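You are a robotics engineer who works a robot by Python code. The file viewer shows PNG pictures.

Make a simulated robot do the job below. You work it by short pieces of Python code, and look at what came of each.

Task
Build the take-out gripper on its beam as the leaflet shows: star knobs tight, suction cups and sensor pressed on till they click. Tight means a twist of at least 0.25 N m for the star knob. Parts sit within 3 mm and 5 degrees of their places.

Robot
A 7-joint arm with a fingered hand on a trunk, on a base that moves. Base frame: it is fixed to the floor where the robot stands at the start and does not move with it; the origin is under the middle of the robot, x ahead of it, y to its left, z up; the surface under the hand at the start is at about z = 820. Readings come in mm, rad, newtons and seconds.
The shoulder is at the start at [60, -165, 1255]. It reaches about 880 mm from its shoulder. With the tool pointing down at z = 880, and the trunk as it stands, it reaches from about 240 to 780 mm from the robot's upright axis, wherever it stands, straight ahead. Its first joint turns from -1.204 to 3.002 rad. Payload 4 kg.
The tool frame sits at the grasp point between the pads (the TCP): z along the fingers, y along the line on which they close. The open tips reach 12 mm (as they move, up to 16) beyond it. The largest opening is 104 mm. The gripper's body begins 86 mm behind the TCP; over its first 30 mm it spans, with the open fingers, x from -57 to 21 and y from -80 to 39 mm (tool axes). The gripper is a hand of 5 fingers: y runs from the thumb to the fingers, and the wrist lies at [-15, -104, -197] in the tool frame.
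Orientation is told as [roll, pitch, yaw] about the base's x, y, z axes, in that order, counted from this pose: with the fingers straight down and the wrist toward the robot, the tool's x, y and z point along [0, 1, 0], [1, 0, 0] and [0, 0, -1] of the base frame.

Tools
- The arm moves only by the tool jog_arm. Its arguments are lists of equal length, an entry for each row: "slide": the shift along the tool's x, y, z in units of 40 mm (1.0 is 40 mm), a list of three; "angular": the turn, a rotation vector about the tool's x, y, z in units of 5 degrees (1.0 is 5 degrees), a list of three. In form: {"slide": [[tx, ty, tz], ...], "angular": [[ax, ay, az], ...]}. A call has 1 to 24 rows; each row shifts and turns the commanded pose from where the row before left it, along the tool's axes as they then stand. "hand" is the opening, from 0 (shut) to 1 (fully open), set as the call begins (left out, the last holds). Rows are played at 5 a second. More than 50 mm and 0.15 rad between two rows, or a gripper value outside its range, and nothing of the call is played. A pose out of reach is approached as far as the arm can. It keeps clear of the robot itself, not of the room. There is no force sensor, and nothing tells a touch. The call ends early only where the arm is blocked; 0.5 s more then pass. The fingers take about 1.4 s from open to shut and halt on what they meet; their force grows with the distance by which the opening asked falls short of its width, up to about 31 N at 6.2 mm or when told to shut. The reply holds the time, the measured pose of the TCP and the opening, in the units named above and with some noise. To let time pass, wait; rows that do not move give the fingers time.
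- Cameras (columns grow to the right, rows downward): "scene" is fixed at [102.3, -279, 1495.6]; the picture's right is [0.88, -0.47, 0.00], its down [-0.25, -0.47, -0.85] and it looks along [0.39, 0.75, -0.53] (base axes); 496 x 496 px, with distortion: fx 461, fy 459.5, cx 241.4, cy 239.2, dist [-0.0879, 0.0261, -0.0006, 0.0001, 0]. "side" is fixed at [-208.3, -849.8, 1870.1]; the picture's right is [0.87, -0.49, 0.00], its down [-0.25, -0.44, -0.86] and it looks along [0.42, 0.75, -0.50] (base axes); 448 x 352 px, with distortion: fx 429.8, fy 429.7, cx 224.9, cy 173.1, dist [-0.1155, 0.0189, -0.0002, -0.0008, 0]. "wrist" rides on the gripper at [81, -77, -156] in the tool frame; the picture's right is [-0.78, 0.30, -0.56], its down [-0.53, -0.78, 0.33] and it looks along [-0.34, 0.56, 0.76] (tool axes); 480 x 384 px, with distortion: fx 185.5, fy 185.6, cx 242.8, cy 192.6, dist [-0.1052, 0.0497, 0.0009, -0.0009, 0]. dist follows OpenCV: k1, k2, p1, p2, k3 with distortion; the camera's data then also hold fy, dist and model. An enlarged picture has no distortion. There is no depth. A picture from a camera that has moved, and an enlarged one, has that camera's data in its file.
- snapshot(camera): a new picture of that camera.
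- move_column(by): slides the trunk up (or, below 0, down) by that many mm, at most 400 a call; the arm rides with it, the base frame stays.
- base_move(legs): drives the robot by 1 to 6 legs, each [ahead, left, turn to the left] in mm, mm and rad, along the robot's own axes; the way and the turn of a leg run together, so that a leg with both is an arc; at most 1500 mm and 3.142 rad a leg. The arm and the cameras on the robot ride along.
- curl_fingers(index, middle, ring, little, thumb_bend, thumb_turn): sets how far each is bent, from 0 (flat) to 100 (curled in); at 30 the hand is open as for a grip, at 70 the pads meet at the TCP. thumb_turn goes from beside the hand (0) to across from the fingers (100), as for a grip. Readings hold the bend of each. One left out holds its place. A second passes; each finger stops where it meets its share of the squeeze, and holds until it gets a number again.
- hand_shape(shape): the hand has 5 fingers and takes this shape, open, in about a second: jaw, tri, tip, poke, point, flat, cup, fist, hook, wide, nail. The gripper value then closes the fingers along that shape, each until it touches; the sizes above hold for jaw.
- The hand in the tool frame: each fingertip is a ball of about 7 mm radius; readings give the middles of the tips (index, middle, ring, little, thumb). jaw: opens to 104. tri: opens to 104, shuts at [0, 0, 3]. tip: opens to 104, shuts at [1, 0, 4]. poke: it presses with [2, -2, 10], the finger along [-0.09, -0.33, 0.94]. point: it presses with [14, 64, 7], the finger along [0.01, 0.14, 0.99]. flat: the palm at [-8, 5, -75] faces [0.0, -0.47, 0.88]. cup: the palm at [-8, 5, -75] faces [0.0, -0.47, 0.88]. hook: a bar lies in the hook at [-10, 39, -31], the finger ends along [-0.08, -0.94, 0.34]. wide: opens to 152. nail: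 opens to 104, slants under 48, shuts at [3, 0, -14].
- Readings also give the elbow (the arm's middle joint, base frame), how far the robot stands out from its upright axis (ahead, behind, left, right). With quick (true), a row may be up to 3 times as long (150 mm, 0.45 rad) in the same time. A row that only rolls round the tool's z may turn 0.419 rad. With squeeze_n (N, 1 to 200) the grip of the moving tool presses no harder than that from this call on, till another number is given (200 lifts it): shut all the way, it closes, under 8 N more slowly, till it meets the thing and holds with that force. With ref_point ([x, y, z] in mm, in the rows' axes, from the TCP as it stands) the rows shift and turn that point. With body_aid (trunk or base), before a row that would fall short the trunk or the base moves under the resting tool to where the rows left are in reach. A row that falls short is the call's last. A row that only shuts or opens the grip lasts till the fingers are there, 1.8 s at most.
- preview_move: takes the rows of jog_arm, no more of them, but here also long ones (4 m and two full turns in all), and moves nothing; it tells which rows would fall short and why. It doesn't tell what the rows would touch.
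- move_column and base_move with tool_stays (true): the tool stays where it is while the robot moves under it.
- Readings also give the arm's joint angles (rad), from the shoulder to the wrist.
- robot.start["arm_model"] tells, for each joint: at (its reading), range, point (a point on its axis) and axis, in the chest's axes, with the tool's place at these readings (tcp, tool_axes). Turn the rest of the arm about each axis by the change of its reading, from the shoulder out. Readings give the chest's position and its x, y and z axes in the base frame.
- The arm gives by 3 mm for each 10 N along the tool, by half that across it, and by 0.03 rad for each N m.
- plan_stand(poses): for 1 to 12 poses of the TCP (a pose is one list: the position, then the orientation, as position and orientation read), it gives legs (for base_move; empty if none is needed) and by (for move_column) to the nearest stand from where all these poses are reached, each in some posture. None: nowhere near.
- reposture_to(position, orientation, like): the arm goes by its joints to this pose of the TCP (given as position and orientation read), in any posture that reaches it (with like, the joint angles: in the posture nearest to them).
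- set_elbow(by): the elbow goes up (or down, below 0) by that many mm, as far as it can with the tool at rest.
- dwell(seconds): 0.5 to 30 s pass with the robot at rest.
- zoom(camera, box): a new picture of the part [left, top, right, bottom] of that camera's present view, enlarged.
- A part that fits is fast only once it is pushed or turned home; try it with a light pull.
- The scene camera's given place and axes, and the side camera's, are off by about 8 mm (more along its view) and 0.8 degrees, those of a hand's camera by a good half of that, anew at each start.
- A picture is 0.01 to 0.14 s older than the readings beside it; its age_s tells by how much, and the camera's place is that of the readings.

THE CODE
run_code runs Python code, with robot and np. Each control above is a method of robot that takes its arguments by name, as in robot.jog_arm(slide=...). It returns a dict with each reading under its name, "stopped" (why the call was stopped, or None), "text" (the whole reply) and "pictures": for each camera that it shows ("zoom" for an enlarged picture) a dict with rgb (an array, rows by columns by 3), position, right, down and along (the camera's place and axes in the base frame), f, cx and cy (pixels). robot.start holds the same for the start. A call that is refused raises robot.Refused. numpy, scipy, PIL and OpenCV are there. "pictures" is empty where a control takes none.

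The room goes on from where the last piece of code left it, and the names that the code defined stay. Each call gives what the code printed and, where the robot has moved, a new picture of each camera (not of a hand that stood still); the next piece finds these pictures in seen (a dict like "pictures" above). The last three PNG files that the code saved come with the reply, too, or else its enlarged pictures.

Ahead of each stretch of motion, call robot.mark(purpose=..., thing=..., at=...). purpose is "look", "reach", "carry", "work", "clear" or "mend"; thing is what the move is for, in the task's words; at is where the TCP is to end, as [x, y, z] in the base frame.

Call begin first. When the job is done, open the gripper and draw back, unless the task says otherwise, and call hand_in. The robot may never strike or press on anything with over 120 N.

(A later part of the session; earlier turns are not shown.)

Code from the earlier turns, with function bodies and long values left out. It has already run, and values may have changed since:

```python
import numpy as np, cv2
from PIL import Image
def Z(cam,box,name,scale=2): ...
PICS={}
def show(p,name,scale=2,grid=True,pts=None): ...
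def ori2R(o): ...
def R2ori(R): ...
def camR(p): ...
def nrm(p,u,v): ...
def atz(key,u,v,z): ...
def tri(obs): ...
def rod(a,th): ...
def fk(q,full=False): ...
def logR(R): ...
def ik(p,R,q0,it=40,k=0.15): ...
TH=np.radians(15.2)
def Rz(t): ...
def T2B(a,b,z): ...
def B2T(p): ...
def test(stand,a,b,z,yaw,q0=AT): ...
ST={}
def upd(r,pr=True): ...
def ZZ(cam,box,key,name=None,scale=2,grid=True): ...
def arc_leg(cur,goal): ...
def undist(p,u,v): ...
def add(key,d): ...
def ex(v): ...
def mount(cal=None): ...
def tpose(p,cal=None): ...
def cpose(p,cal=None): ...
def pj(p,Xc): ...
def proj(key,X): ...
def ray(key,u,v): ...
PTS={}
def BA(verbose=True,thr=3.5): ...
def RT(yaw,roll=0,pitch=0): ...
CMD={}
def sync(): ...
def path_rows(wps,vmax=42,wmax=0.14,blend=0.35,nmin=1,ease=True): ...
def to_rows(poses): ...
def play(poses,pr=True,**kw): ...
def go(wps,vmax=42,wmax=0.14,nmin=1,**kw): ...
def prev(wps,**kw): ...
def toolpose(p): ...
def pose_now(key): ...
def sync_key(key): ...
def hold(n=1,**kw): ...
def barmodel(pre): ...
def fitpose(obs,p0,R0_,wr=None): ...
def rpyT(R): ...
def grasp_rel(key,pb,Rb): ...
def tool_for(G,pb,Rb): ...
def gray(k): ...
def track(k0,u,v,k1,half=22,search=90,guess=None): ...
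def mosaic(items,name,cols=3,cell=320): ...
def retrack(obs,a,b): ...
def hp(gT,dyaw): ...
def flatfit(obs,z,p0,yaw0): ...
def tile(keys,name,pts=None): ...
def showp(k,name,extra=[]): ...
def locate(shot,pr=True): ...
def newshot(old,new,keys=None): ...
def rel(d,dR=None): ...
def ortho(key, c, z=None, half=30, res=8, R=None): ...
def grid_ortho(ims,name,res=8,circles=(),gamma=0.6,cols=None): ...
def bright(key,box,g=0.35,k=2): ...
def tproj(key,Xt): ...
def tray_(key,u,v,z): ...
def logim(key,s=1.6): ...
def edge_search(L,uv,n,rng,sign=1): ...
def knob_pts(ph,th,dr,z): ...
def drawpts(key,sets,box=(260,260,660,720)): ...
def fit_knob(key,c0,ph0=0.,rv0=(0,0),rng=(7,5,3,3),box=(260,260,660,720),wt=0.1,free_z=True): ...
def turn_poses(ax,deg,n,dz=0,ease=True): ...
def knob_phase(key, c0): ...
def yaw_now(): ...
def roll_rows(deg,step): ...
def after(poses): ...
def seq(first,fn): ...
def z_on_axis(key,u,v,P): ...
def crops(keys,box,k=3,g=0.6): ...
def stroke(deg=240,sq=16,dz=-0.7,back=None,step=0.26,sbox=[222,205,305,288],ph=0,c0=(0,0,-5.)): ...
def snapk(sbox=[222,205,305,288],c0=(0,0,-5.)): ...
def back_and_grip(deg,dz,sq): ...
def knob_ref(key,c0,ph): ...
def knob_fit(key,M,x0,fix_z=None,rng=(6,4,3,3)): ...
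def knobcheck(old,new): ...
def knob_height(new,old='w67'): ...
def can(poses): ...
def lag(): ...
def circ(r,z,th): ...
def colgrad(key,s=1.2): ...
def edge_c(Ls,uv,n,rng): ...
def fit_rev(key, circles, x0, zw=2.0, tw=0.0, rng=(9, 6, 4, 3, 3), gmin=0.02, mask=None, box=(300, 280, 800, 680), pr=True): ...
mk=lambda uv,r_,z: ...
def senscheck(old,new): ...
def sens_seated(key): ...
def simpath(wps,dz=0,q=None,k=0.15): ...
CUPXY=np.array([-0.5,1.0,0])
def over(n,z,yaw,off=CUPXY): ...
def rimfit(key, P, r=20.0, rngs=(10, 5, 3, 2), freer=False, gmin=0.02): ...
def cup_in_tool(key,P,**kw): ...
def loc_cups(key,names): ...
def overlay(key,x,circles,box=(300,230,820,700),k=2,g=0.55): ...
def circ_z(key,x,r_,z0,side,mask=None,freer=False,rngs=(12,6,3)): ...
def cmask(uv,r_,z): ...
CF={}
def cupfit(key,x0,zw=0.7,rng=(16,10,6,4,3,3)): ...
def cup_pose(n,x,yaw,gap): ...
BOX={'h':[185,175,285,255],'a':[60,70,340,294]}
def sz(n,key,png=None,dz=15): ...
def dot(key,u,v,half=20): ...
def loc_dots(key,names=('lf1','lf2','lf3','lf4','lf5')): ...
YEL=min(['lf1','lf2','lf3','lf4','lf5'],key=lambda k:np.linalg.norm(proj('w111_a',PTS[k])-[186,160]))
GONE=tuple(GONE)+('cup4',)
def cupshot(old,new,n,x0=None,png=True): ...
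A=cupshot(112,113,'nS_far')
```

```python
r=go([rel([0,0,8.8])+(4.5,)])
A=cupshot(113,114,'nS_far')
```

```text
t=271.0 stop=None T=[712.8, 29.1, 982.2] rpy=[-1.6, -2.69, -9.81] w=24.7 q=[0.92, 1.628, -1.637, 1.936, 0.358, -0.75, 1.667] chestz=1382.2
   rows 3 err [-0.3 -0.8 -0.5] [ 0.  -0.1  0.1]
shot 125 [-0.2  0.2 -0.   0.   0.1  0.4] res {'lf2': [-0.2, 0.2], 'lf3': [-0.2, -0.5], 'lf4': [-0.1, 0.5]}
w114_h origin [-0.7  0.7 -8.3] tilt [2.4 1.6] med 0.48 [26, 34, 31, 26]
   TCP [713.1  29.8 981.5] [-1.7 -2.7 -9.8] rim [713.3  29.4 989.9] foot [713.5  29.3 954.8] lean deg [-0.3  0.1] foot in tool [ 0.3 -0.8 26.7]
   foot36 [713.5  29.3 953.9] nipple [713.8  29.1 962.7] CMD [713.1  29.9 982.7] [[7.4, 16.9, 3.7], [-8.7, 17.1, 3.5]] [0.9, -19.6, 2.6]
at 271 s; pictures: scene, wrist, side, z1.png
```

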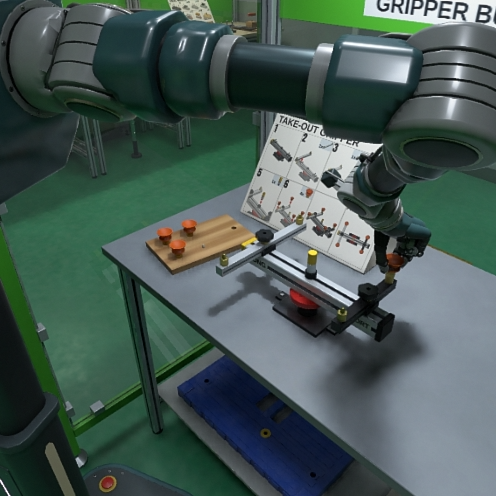

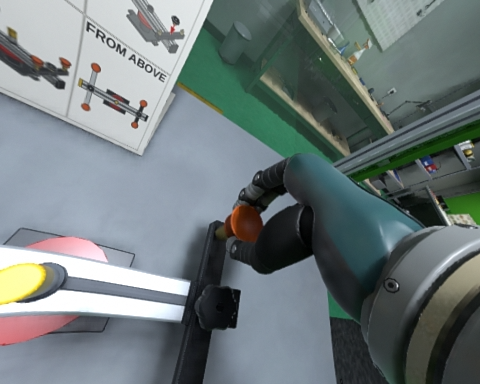

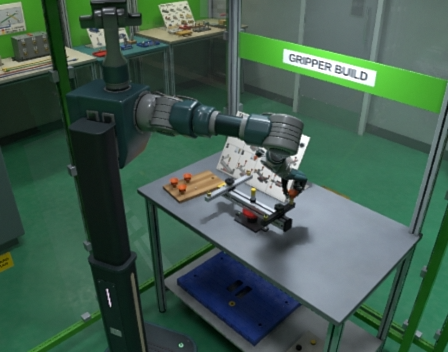

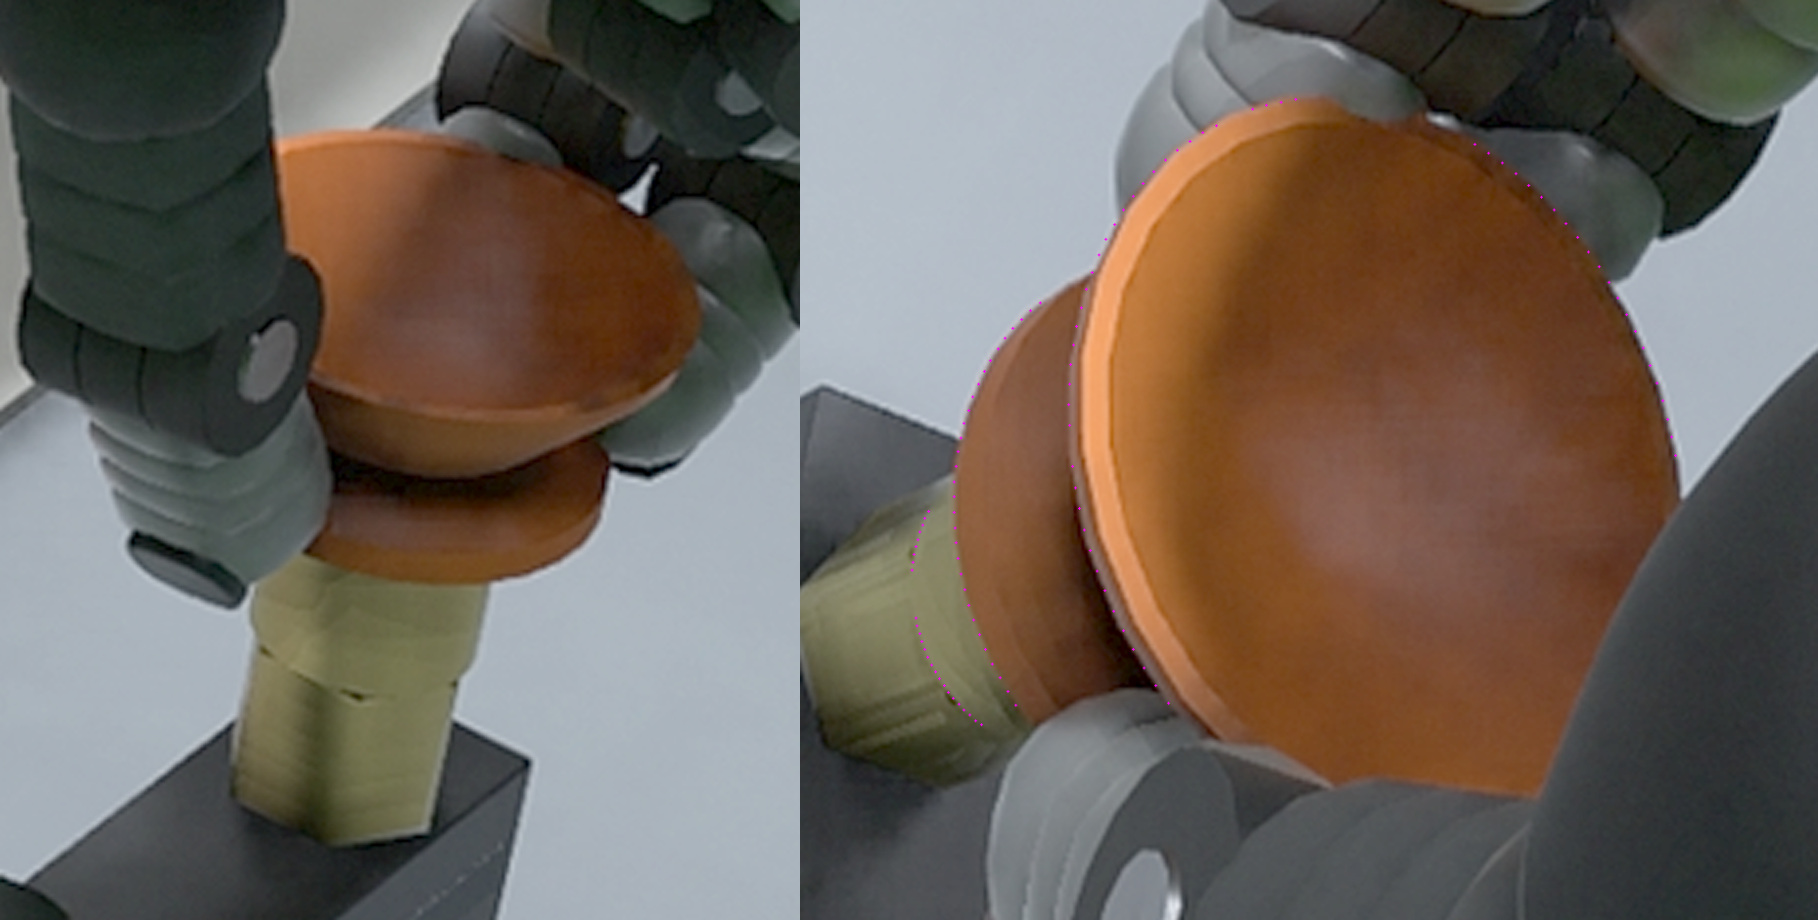

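```python
def release():
    robot.mark(purpose='clear',thing='suction cup',at=(CMD['p']+[0,0,45]).tolist())
    return hold(1,hand=0.55,squeeze_n=14)
def pick(c,others,k,yaw,via):
    H=over(c,902,yaw);here=B2T(CMD['p'])
    wps=[(CMD['p']+[0,0,48],CMD['R'],30)]+via+[(H[0]+[0,0,34],H[1],42),H+(24,)]
    rows=path_rows(wps)
    if not can(rows): return None
    robot.mark(purpose='reach',thing='suction cup',at=over(c,862,yaw)[0].tolist())
    r=play(rows);print('elbow',B2T(np.array(r['elbow'])))
    ZZ('wrist',[185,175,285,255],f'w{k}_h');ZZ('wrist',[40,60,340,300],f'w{k}_a');loc_cups(f'w{k}_a',others+[c])
    t,X,m,n=cup_in_tool(f'w{k}_h',PTS[c],rngs=(20,10,5,3));P,R=tpose(PICS[f'w{k}_h']);print(pose_now(f'w{k}_h'),'cup in tool',t,B2T(X),m,n)
    d=R@(t-np.r_[CUPXY[:2],-8.6])
    if np.linalg.norm(d[:2])>6 or m>0.9 or n<40 or np.linalg.norm(X-PTS[c])>2.5: print('stop at hover');show(PICS[f'w{k}_h'],'z1.png');return None
    d[2]+=0.7
    r=go([(CMD['p']+d,CMD['R'],20)])
    ZZ('wrist',[185,175,285,255],f'w{k+1}_h')
    t,X,m,n=cup_in_tool(f'w{k+1}_h',PTS[c],rngs=(20,10,5,3));print(pose_now(f'w{k+1}_h'),'cup in tool',t,B2T(X),m,n,'elbow',B2T(np.array(r['elbow'])))
    if not(np.linalg.norm(t[:2]-CUPXY[:2])<2.0 and abs(t[2]+8.4)<1.8 and m<0.9): print('stop before grip');show(PICS[f'w{k+1}_h'],'z1.png');return None
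    r=hold(1,hand=0,squeeze_n=14);print(r['fingertips'])
    ZZ('wrist',[185,175,285,255],f'w{k+2}_h');x,im,A=cupfit(f'w{k+2}_h',[-0.7,0.9,-8.7,0.02,0],rng=(14,8,5,3,3));Image.fromarray(im).save('z1.png');return r
r=release()
ZZ('wrist',BOX['h'],'w115_h');ZZ('wrist',BOX['a'],'w115_a');loc_dots('w115_a');locate(ST['n']);print(pose_now('w115_h'))
if r['gripper_width']>50:
    sync_key('w115_h')
    r=pick('cup2',['cup1','cup3'],116,37,[(T2B(592,385,1010),RT(28),48)])
sz('nS_far','s118','z2.png')
```

```text
t=272.7 stop=None T=[713.2, 29.9, 984.2] rpy=[-1.49, -2.69, -9.76] w=57.0 q=[0.922, 1.63, -1.635, 1.936, 0.363, -0.747, 1.662] chestz=1382.3
   rows 1 err [ 0.1 -0.1  1.5] [ 0.1 -0.1  0.2]
shot 126 [-0.3 -0.1 -0.3 -0.5  0.3  0.3] res {'lf2': [0.1, 0.5], 'lf3': [-0.3, -0.2], 'lf4': [-0.1, 0.5]}
(array([712.9,  30.4, 983.3]), array([-1.6, -2.7, -9.7]))
t=276.3 stop=None T=[553.6, 497.4, 903.3] rpy=[-0.06, 0.11, 36.82] w=57.0 q=[0.934, 0.572, -1.737, 1.888, 0.202, -1.162, 1.487] chestz=1380.3
   rows 16 err [-0.6 -1.   1.3] [-0.1  0.1 -0.2]
elbow [ 561.1  129.3 1202.6]
shot 127 [ 0.2  0.1  0.4  0.1 -0.1  0.3] res {'cup1': [0.3, 0.3], 'cup2': [0.9, 1.1], 'cup3': [-0.7, -3.0]}
(array([553.3, 497.8, 903.7]), array([-0. ,  0.1, 36.8])) cup in tool [-0.8  1.5 33.8] [554.9 498.  869.9] 0.38437117247692176 76
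t=277.7 stop=None T=[555.6, 498.1, 860.7] rpy=[-0.06, 0.0, 36.82] w=57.0 q=[0.871, 0.538, -1.759, 1.759, 0.129, -1.073, 1.518] chestz=1382.3
   rows 4 err [ 1.  -0.2  0.4] [-0.1 -0.  -0.2]
(array([555.4, 497.7, 859.7]), array([-0.1, -0. , 36.8])) cup in tool [  0.3  -0.6 -10.2] [554.7 497.5 869.9] 0.879181148740613 65 elbow [ 546.1  136.9 1183.4]
stop before grip
at 278 s; pictures: scene, wrist, side, z1.png, z2.png
```

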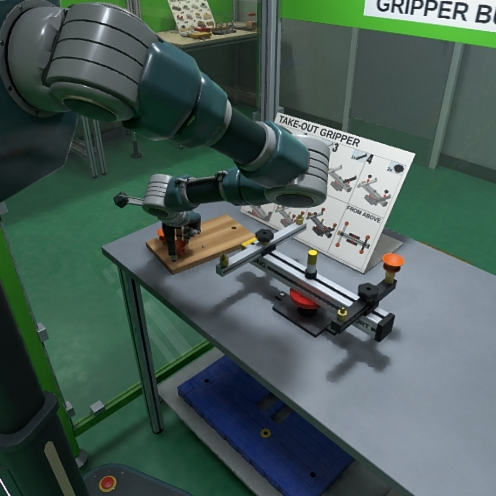

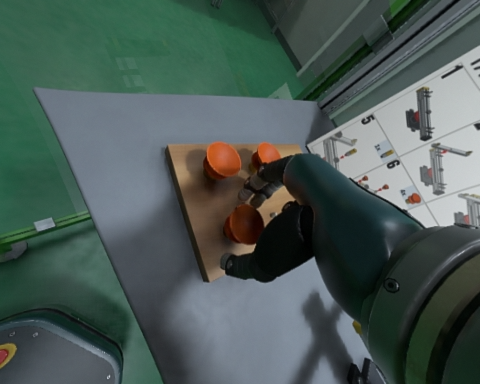

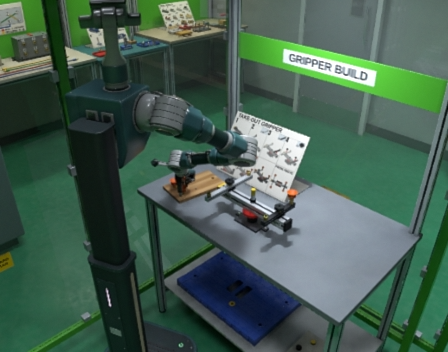

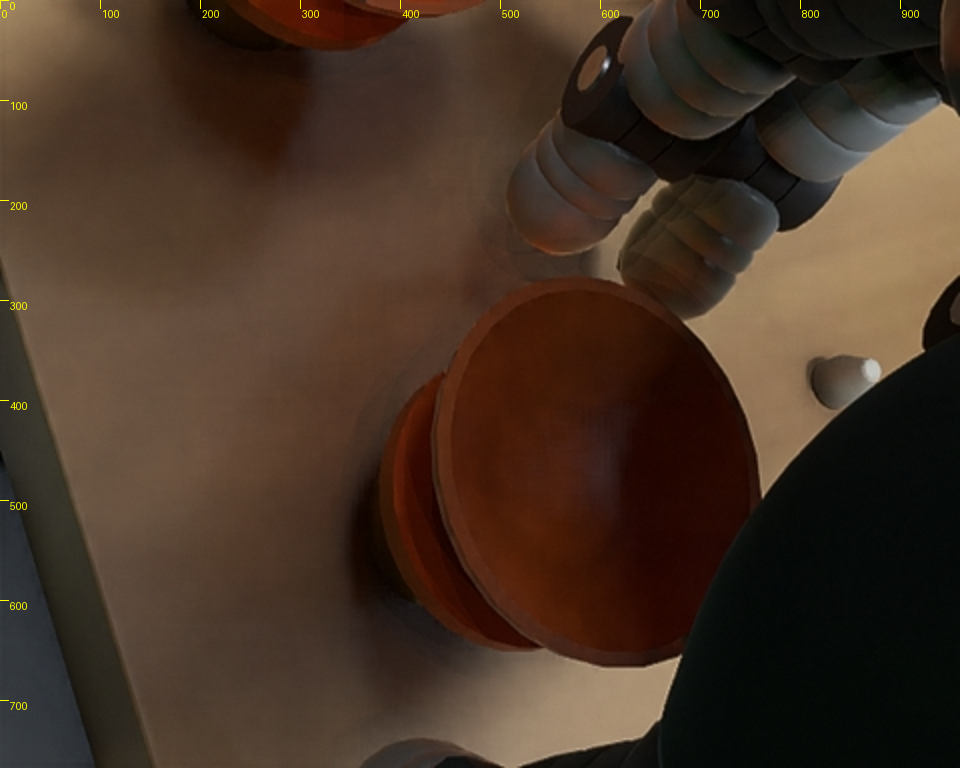

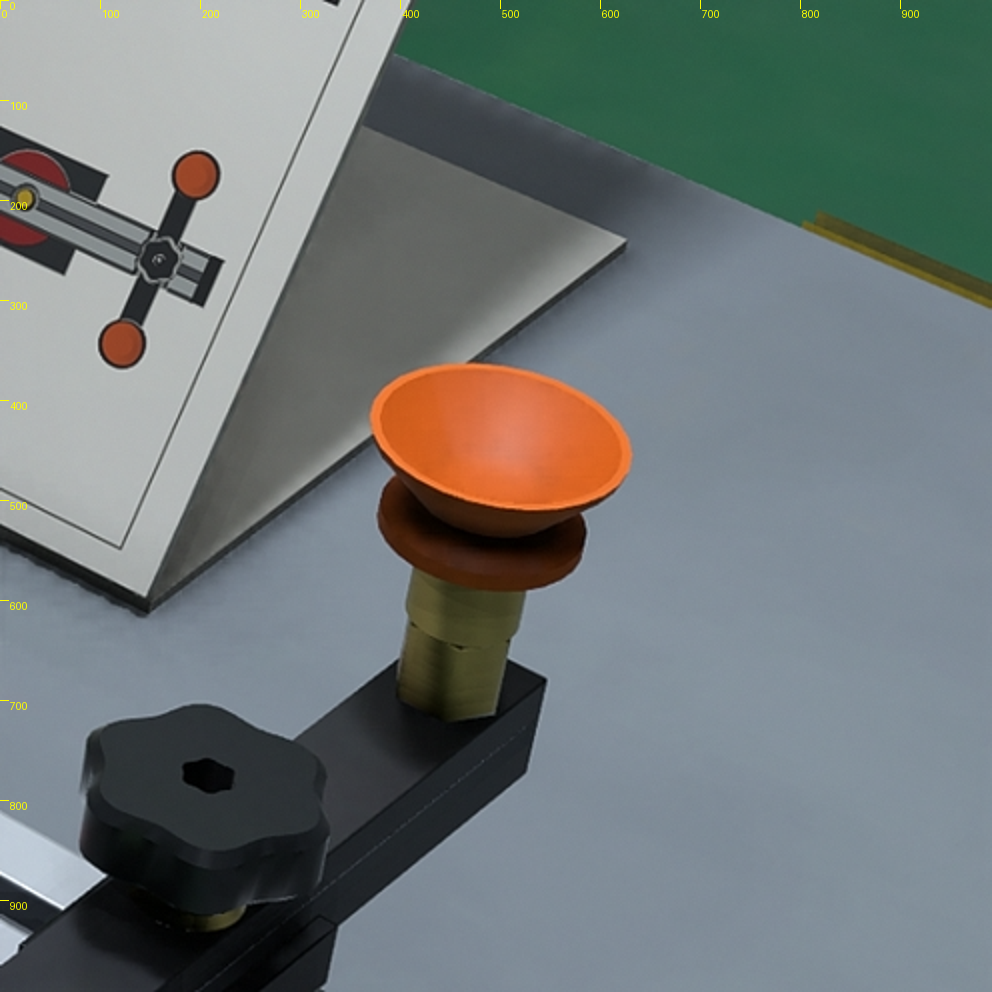

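```python
P,R=tpose(PICS['w117_h']);d=R@np.array([0.5,-1.0,-1.6])
p=(CMD['p']+d,CMD['R'])
r=play([p,p],hand=0,squeeze_n=14);print(r['fingertips'])
r=ST['r']
ZZ('wrist',[185,175,285,255],'w118_h');x,im,A=cupfit('w118_h',[-0.7,0.9,-8.7,0.02,0],rng=(14,8,5,3,3));Image.fromarray(im).save('z1.png')
```

```text
t=278.6 stop=None T=[553.5, 497.7, 861.6] rpy=[-0.06, 0.0, 36.82] w=40.8 q=[0.871, 0.539, -1.759, 1.768, 0.127, -1.08, 1.518] chestz=1382.3
   rows 2 err [-0.1 -0.4 -0.3] [-0.1 -0.  -0.2]
[[9.5, 26.0, 4.1], [-9.2, 25.2, 3.9], [-24.7, -7.1, -57.0], [-36.5, -8.6, -62.0], [0.0, -28.8, 2.7]]
w118_h origin [ 0.1  0.7 -9.6] tilt [-0.3  0. ] med 0.53 [25, 36, 29, 23]
   TCP [553.6 497.6 861.2] [-0.   0.  36.8] rim [554.  498.  870.8] foot [554.2 498.2 835.7] lean deg [-0.2 -0.2] foot in tool [ 0.1  0.8 25.5]
at 279 s; pictures: scene, wrist, side, z1.png
```

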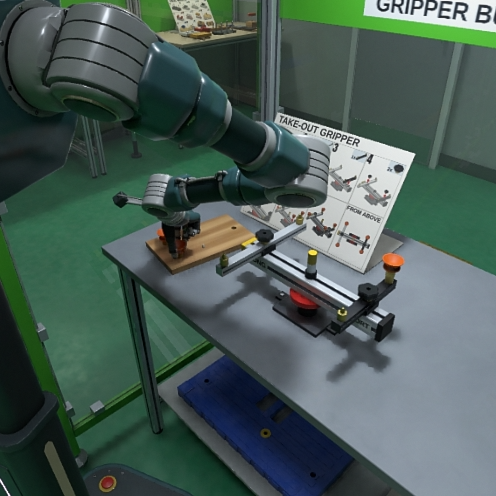

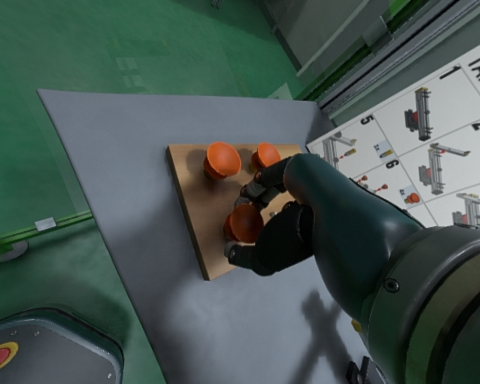

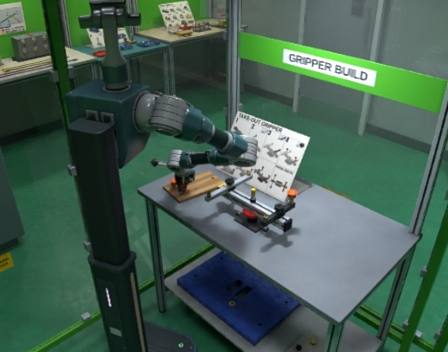

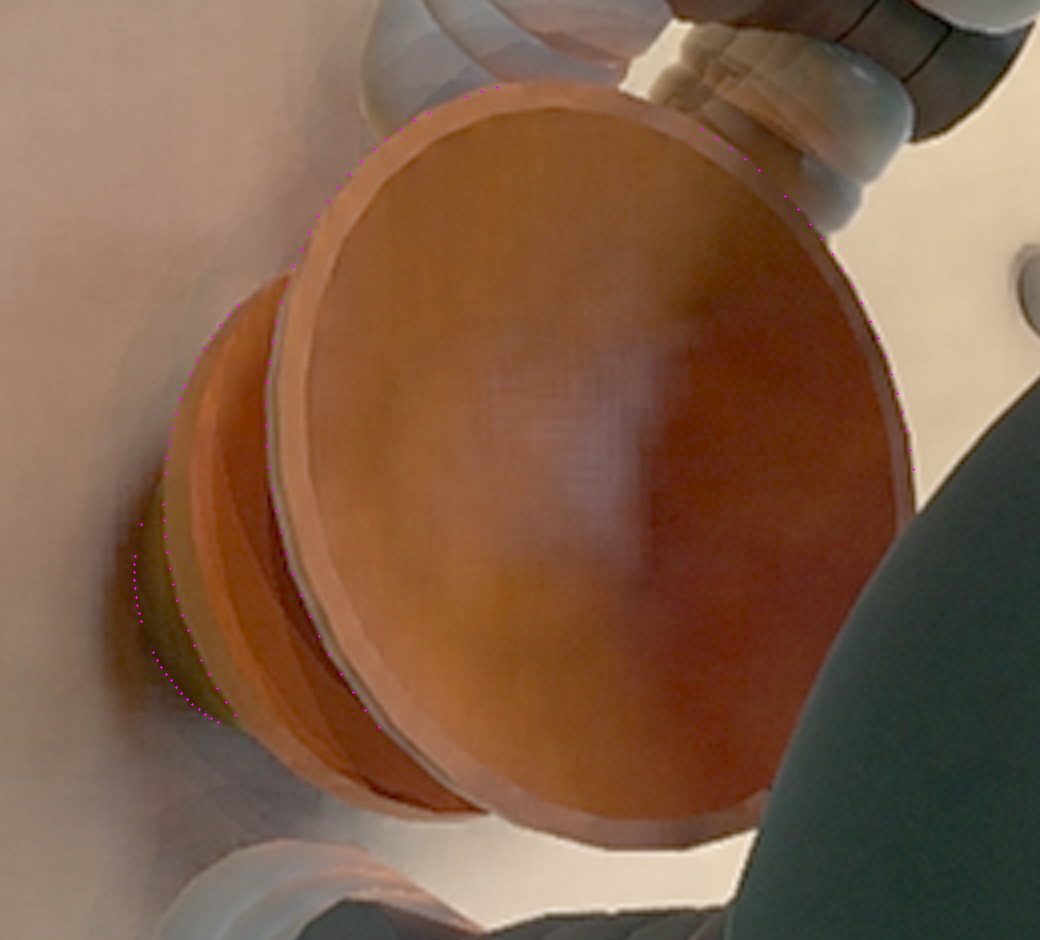

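```python
r=hold(1,hand=0,squeeze_n=14);print(r['fingertips'])
ZZ('wrist',[185,175,285,255],'w119_h');x,im,A=cupfit('w119_h',[-0.7,0.9,-8.7,0.02,0],rng=(14,8,5,3,3));Image.fromarray(im).save('z1.png')
```

```text
t=279.8 stop=None T=[553.6, 497.6, 862.0] rpy=[0.06, -0.11, 36.71] w=26.6 q=[0.871, 0.539, -1.759, 1.77, 0.127, -1.08, 1.518] chestz=1382.4
   rows 1 err [ 0.1 -0.6  0.1] [ 0.1 -0.1 -0.3]
[[8.7, 18.6, 3.4], [-9.2, 18.0, 3.8], [-25.0, -7.0, -59.5], [-36.5, -6.8, -64.7], [-0.3, -19.8, 2.1]]
w119_h origin [ 0.5  1.4 -9.4] tilt [ 2.3 -0.1] med 0.48 [28, 34, 27, 28]
   TCP [553.7 497.5 861.5] [ 0.  -0.1 36.7] rim [554.5 498.8 870.9] foot [553.5 497.9 835.8] lean deg [1.7 1.4] foot in tool [ 0.4  0.  25.7]
at 280 s; pictures: scene, wrist, side, z1.png
```

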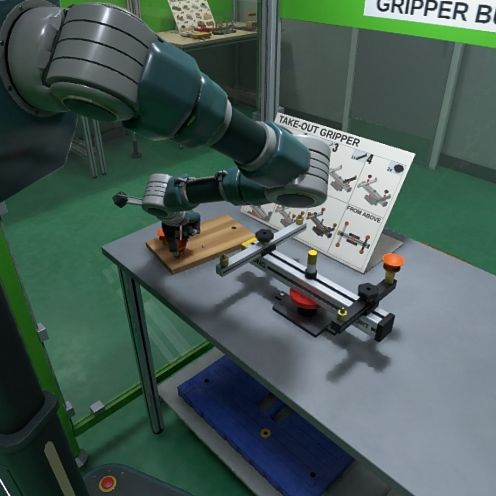

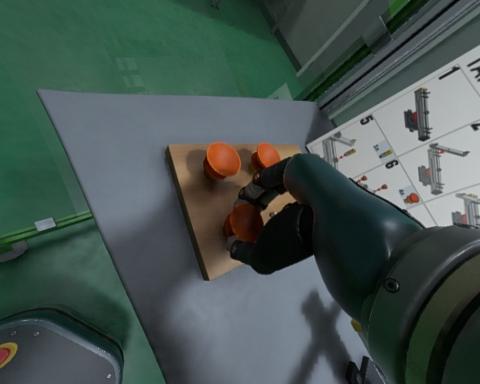

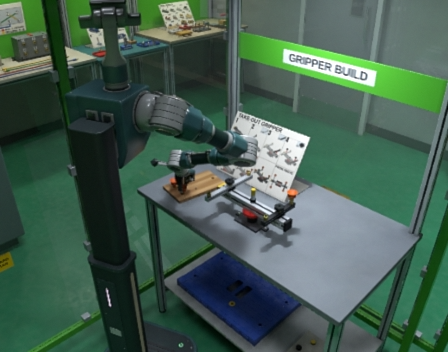

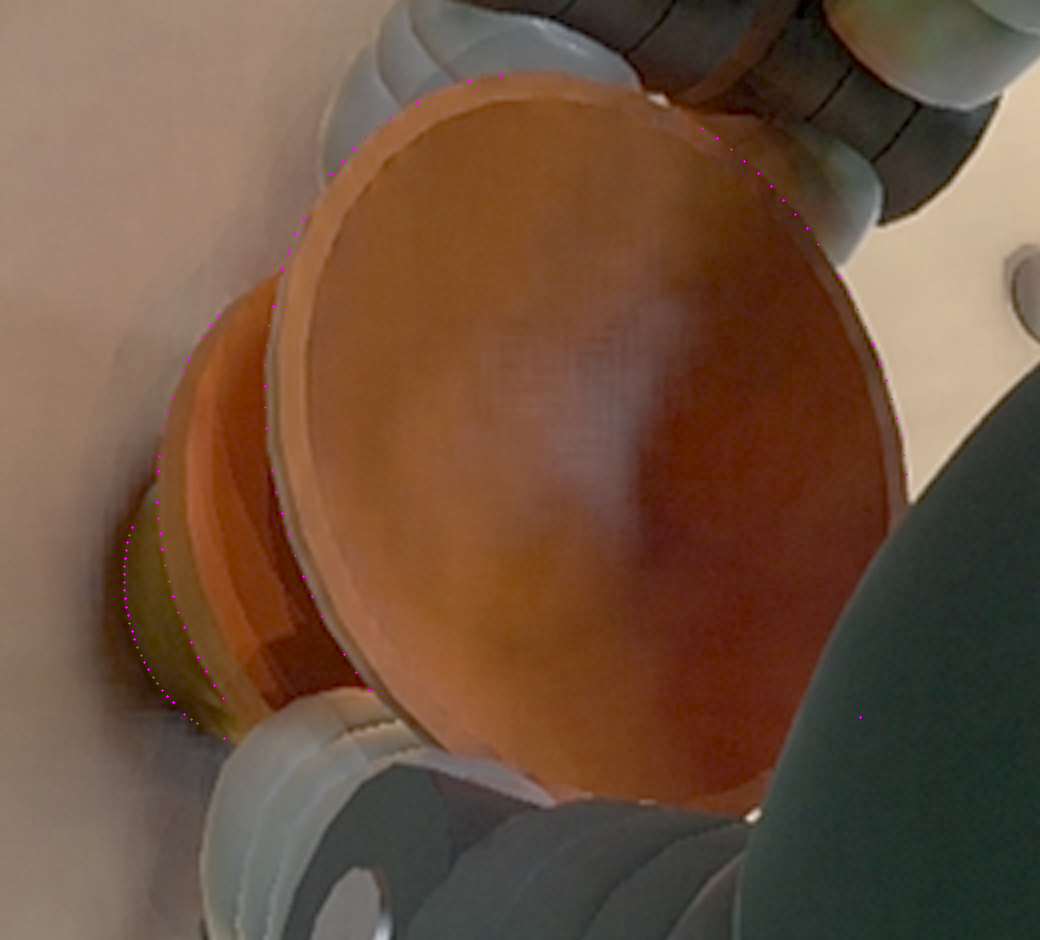

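```python
GONE=tuple(GONE)+('cup2',)
XC=np.r_[-0.5,1.0,-8.3,np.radians([2.8,1.0])]
def carry(n,yaw,via,k,old):
    sync_key(f'w{old}_h');H=cup_pose(n,XC,yaw,20)
    wps=[(CMD['p']+[0,0,22],CMD['R'],14),(CMD['p']+[0,0,60],CMD['R'],36)]+via+[(H[0]+[0,0,14]+Rz(TH)@[3,14,0],H[1],40),H+(20,)]
    rows=path_rows(wps);print(len(rows),[np.round(B2T(p)).tolist() for p,R in rows])
    if not can(rows): return None
    robot.mark(purpose='carry',thing='suction cup',at=cup_pose(n,XC,yaw,-8.5)[0].tolist())
    r=play(rows);print(B2T(np.array(r['elbow'])),r['fingertips'])
    ZZ('wrist',BOX['h'],f'w{k}_h');ZZ('wrist',BOX['a'],f'w{k}_a');loc_dots(f'w{k}_a');locate(ST['n'])
    x,im,A=cupfit(f'w{k}_h',XC,rng=(18,12,8,5,3,3));Image.fromarray(im).save('z1.png')
    showp(f'w{k}_h','z2.png');sz(n,f's{k}');showp(f's{k}','z3.png',[T2B(*A(36))]);print('tip px',proj(f'w{k}_h',PTS[n]),proj(f's{k}',PTS[n]),'foot px',proj(f's{k}',T2B(*A(36))));return A
A=carry('nS_near',-10,[(T2B(590,385,1015),RT(28),46),(T2B(615,270,1030),RT(18),46),(T2B(605,140,1030),RT(3),46)],120,119)
```

```text
16 [[554.0, 498.0, 868.0], [554.0, 498.0, 886.0], [555.0, 493.0, 916.0], [563.0, 468.0, 946.0], [574.0, 434.0, 974.0], [585.0, 399.0, 1002.0], [595.0, 359.0, 1018.0], [605.0, 315.0, 1024.0], [612.0, 271.0, 1029.0], [612.0, 225.0, 1030.0], [608.0, 180.0, 1030.0], [601.0, 136.0, 1029.0], [588.0, 98.0, 1028.0], [574.0, 62.0, 1025.0], [565.0, 36.0, 1017.0], [564.0, 29.0, 1010.0]]
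t=283.5 stop=None T=[565.4, 27.1, 1011.3] rpy=[-1.2, -2.58, -9.76] w=25.6 q=[0.997, 1.939, -1.943, 2.367, 0.003, -0.843, 1.901] chestz=1381.9
   rows 16 err [ 1.8 -1.6  1. ] [-0.2  0.2  0.2]
[ 325.5 -150.5 1436.2] [[8.7, 18.6, 3.4], [-10.1, 17.1, 4.0], [-24.7, -4.7, -65.3], [-36.6, -4.8, -69.7], [0.8, -18.7, 1.7]]
shot 131 [-0.1  0.4  0.   0.3  0.   0.6] res {'lf4': [-0.8, -0.4]}
w120_h origin [-0.5  1.7 -8.6] tilt [3.3 3.3] med 0.48 [26, 30, 30, 33]
   TCP [ 565.4   28.6 1011.4] [-1.2 -2.6 -9.7] rim [ 566.6   28.1 1020.1] foot [566.4  29.5 985. ] lean deg [ 0.3 -2.2] foot in tool [ 1.6 -0.3 26.4]
tip px [329.  583.9] [479.5 568.4] foot px [499.7 442. ]
at 283 s; pictures: scene, wrist, side, z1.png, z2.png, z3.png
```

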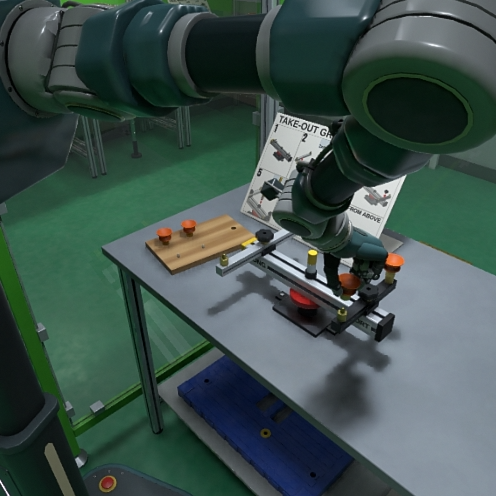

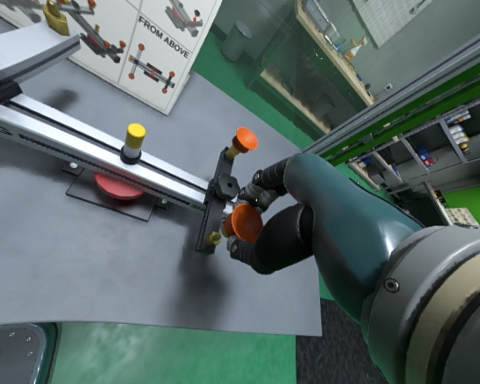

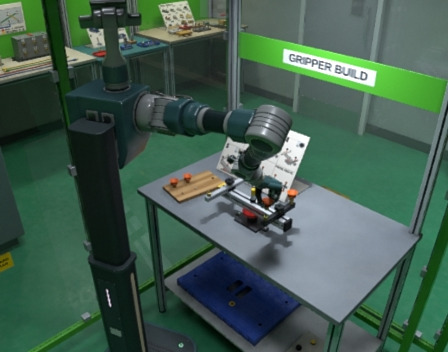

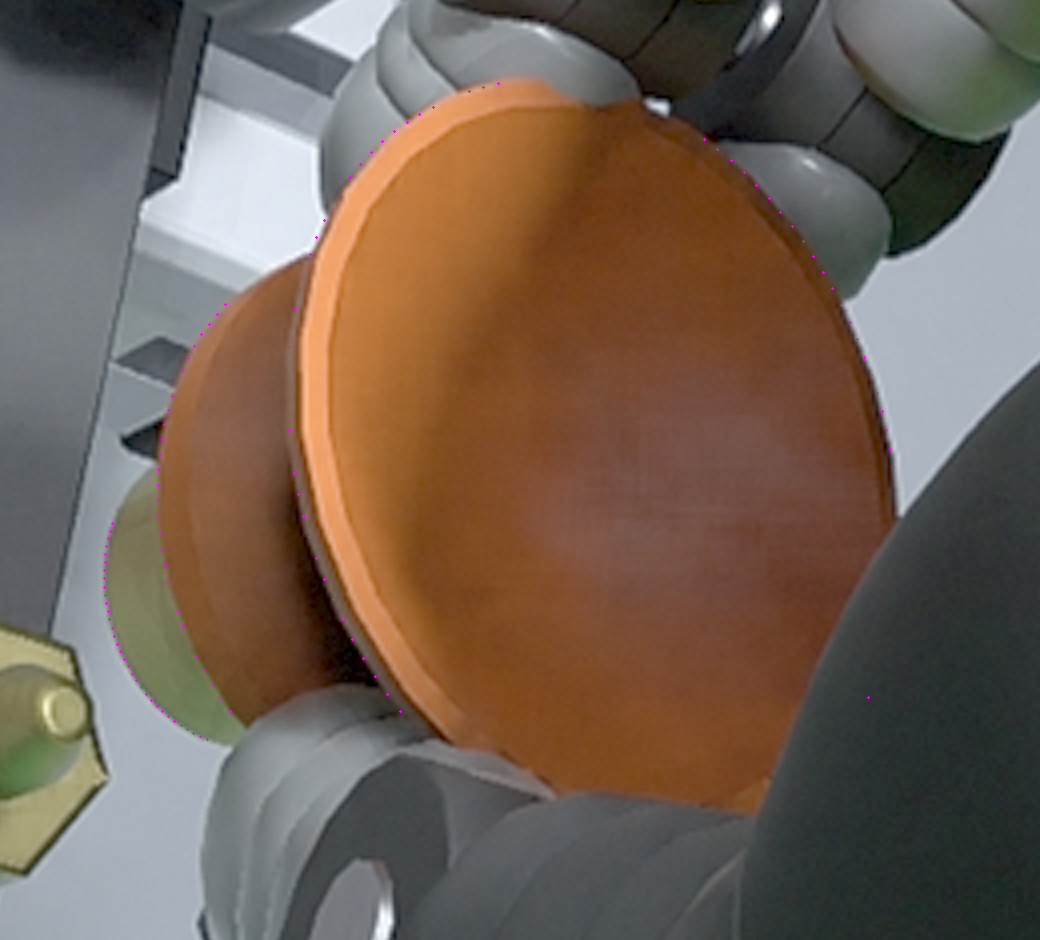

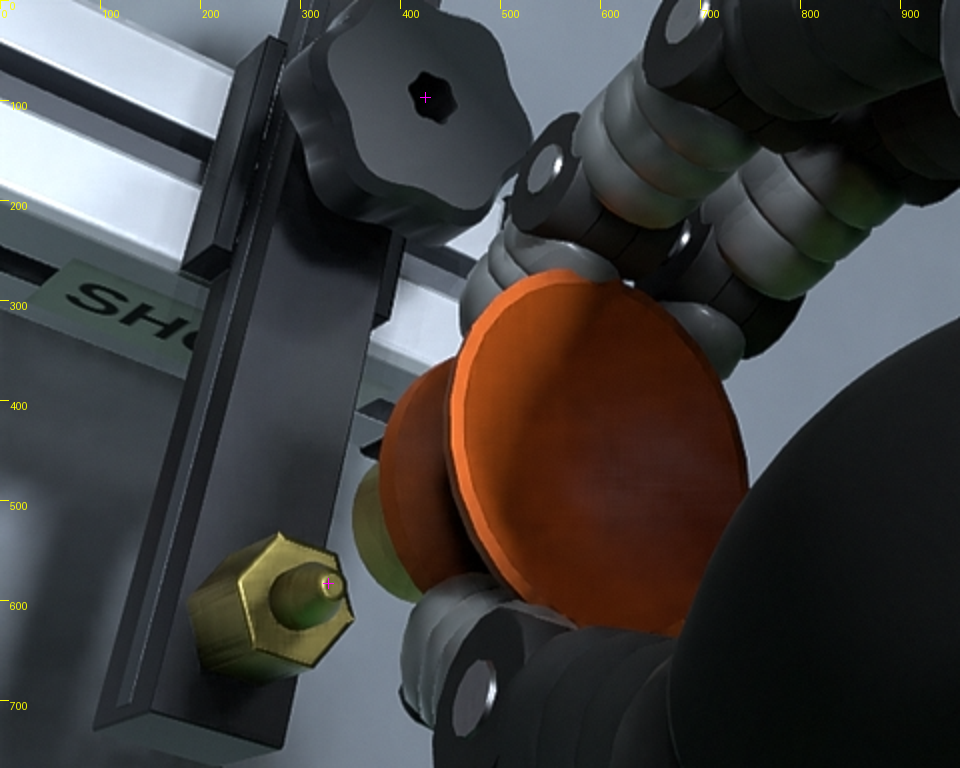

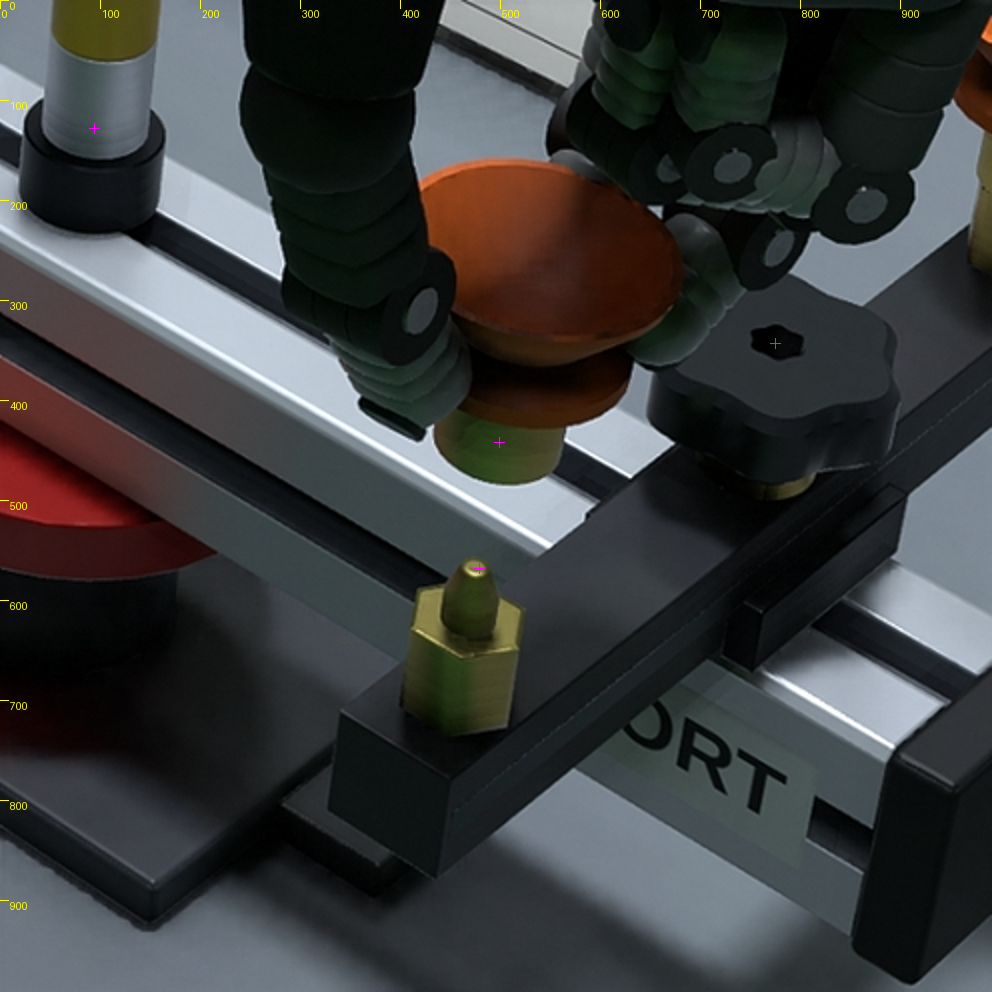

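```python
def lower(n,k,tipw,tips,extra={},bias=(0,0),foots=None,depth=6.3):
    PTS[n]=atz(f's{k}',*tips,962.7);add(f'w{k}_h',{n:tipw,**extra});locate(ST['n'])
    x,im,A=cupfit(f'w{k}_h',CF[f'w{k}_h'],rng=(4,3));F=T2B(*A(36));up=(T2B(*A(0))-F)/36
    tw=atz(f'w{k}_h',*tipw,962.7);print('tip scene',B2T(PTS[n]),'tip wrist',B2T(tw),'foot',A(36),'foot scene',B2T(atz(f's{k}',*foots,F[2])) if foots else None)
    dR=ex(np.cross(up,[0,0,1]));P,R=tpose(PICS[f'w{k}_h']);F2=P+dR@(F-P)
    d=tw-F2+Rz(TH)@[*bias,0];print('shift',B2T(d),'turn',np.degrees(Rz(-TH)@logR(dR)))
    if np.linalg.norm(d[:2])>6: print('too large');return None
    Rn=dR@CMD['R'];p0=CMD['p']
    return go([(p0+d+[0,0,9],Rn,12),(p0+d+[0,0,3],Rn,8),(p0+d+[0,0,-depth],Rn,6)])
r=lower('nS_near',120,(332,585),(475,567),{'kS':(433,97)},bias=(0,-0.7),foots=(498,441))
A=cupshot(120,121,'nS_near')
```

```text
shot 131 [-0.4  1.  -0.7  0.4  0.2  0.4] res {'lf4': [0.5, -0.7], 'kS': [-1.6, 0.4], 'nS_near': [0.5, -0.2]}
w120_h origin [-0.5  1.7 -8.5] tilt [3.3 3.3] med 0.5 [26, 30, 30, 33]
   TCP [ 565.3   29.3 1010.7] [-1.2 -2.6 -9.7] rim [ 566.5   28.7 1019.3] foot [566.3  30.1 984.3] lean deg [ 0.3 -2.2] foot in tool [ 1.6 -0.3 26.4]
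tip scene [563.8  28.9 962.7] tip wrist [563.7  28.9 962.7] foot [566.3  30.2 983.4] foot scene [567.2  30.3 983.4]
shift [ -2.8  -0.9 -20.7] turn [-2.2 -0.3  0. ]
t=285.4 stop=None T=[563.4, 27.2, 985.3] rpy=[-3.09, -3.32, -9.53] w=23.7 q=[0.997, 1.85, -2.028, 2.321, -0.101, -0.911, 1.99] chestz=1381.8
   rows 5 err [ 2.5 -0.6  2. ] [0.1 0.2 0.3]
shot 132 [-0.1  0.1 -0.   0.   0.1  0.2] res {'lf4': [-0.3, 0.0]}
w121_h origin [-0.9  1.5 -8.5] tilt [3.7 4.3] med 0.32 [27, 17, 31, 29]
   TCP [562.6  27.7 984.4] [-3.1 -3.3 -9.6] rim [563.5  27.1 992.9] foot [563.3  27.9 957.9] lean deg [ 0.2 -1.3] foot in tool [ 1.7 -0.8 26.5]
   foot36 [563.3  27.9 957. ] nipple [563.8  28.9 962.7] CMD [560.8  27.9 983.3] [[8.0, 17.5, 3.1], [-10.3, 16.4, 5.1]] [0.9, -19.4, 1.7]
at 285 s; pictures: scene, wrist, side, z1.png
```

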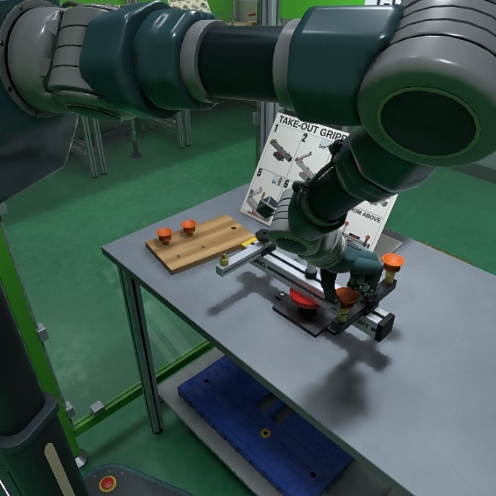

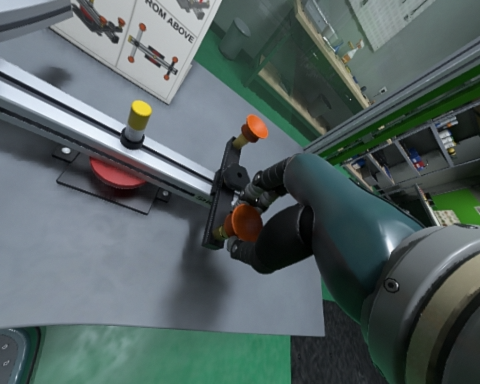

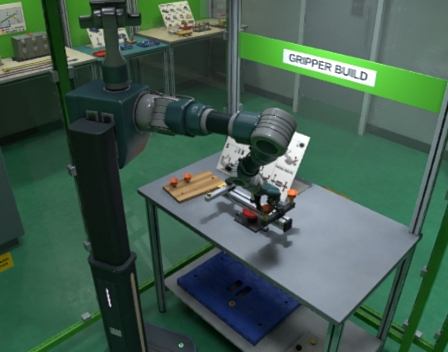

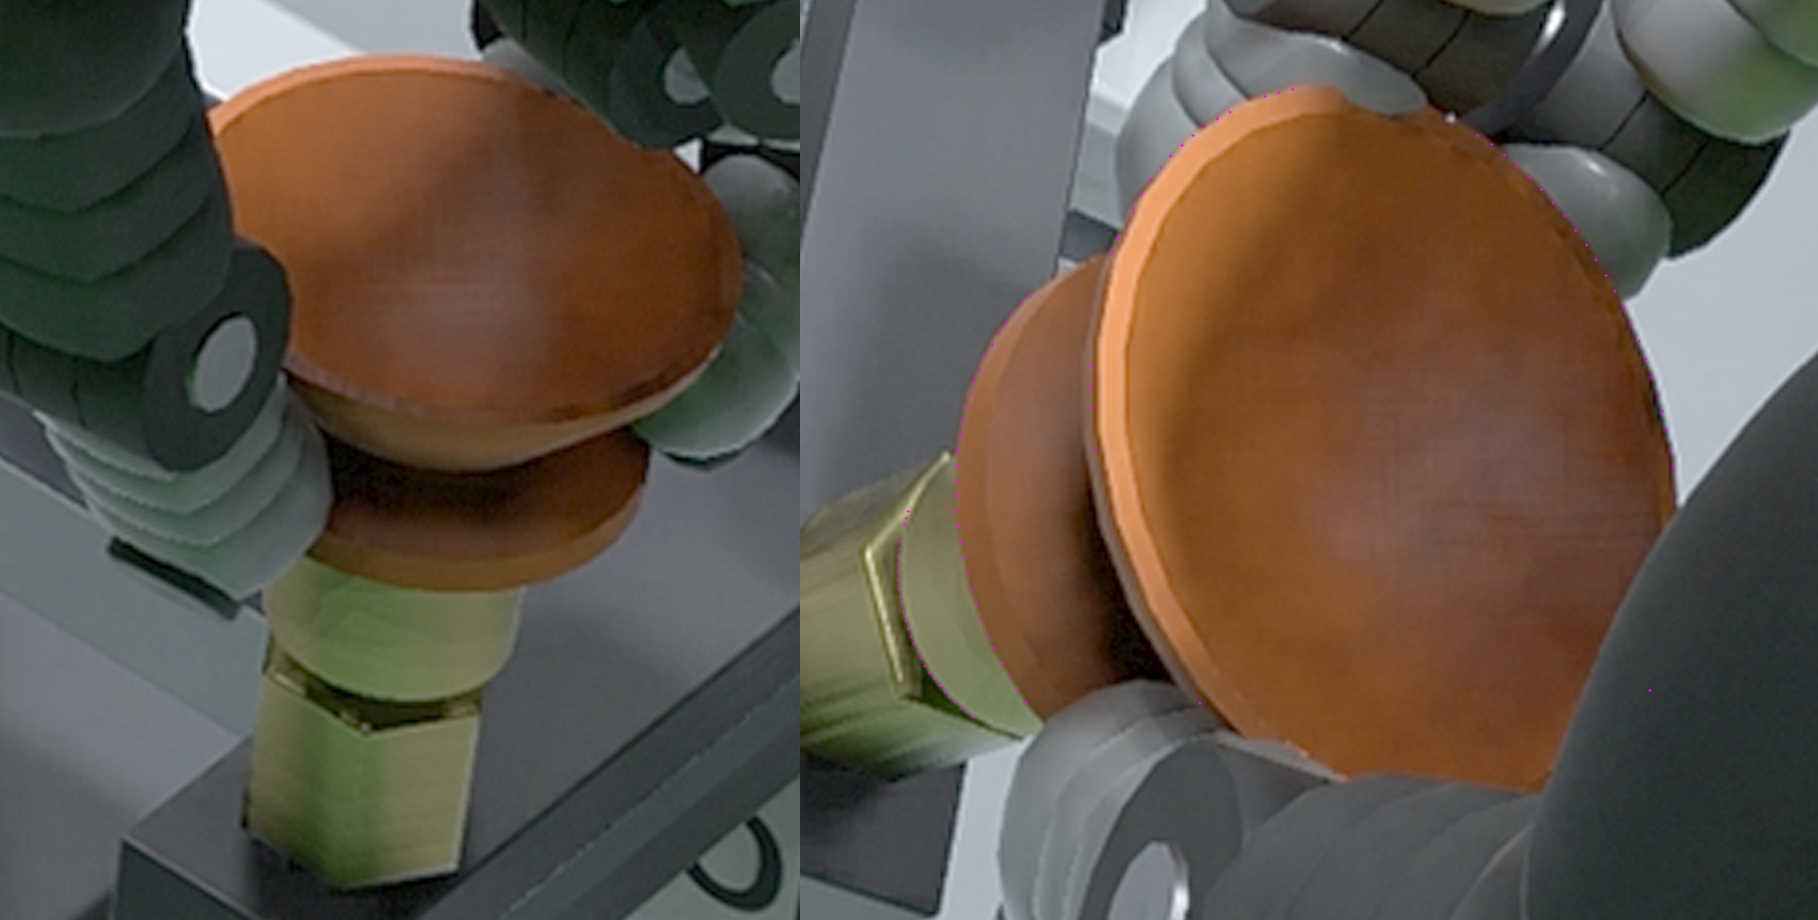

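```python
def press_pull(n,k,down,side=(0,0),up=8.1):
    robot.mark(purpose='work',thing='suction cup',at=(CMD['p']+[0,0,-2]).tolist())
    r=go([rel([*side,-down])+(3.5,)])
    A=cupshot(k,k+1,n);Image.open('z1.png').save('z2.png')
    if A(36)[2]>955.3: print('not seated');return A
    r=go([rel([0,0,up])+(4.5,)])
    return cupshot(k+1,k+2,n)
A=press_pull('nS_near',121,9.9,(0.2,0.8))
```

```text
t=286.4 stop=None T=[563.7, 28.6, 981.0] rpy=[-3.21, -3.84, -9.53] w=23.8 q=[0.997, 1.829, -2.04, 2.306, -0.124, -0.92, 2.016] chestz=1382.2
   rows 4 err [ 2.7 -0.1  7.6] [-0.1 -0.3  0.3]
shot 133 [-0.1  0.1 -0.   0.1  0.1  0.2] res {'lf4': [-0.3, -0.1]}
w122_h origin [-0.8  1.1 -9.2] tilt [3.4 3.1] med 0.48 [26, 33, 30, 27]
   TCP [563.1  28.8 980.5] [-3.2 -3.8 -9.6] rim [563.5  28.4 989.8] foot [563.8  28.3 954.7] lean deg [-0.4  0.2] foot in tool [ 1.1 -1.  25.8]
   foot36 [563.8  28.3 953.8] nipple [563.8  28.9 962.7] CMD [561.   28.7 973.4] [[8.0, 17.5, 3.1], [-9.8, 16.1, 3.1]] [0.5, -19.7, 2.8]
t=287.7 stop=None T=[562.7, 28.0, 982.6] rpy=[-3.21, -3.38, -9.59] w=23.3 q=[0.995, 1.836, -2.033, 2.318, -0.112, -0.923, 2.004] chestz=1381.1
   rows 3 err [ 1.7 -0.6  1.1] [-0.   0.1  0.3]
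shot 134 [-0.2  0.  -0.2 -0.2  0.3  0.2] res {'lf4': [-0.5, 0.4]}
w123_h origin [-0.8  1.4 -8.3] tilt [2.9 3.1] med 0.46 [26, 29, 31, 29]
   TCP [562.5  28.7 981.5] [-3.2 -3.4 -9.6] rim [563.4  28.2 989.9] foot [563.6  28.1 954.8] lean deg [-0.4  0.1] foot in tool [ 1.2 -0.4 26.7]
   foot36 [563.6  28.1 953.9] nipple [563.8  28.9 962.7] CMD [561.   28.7 981.5] [[8.0, 17.6, 4.1], [-9.5, 16.9, 3.8]] [0.0, -19.4, 2.4]
at 288 s; pictures: scene, wrist, side, z2.png, z1.png
```

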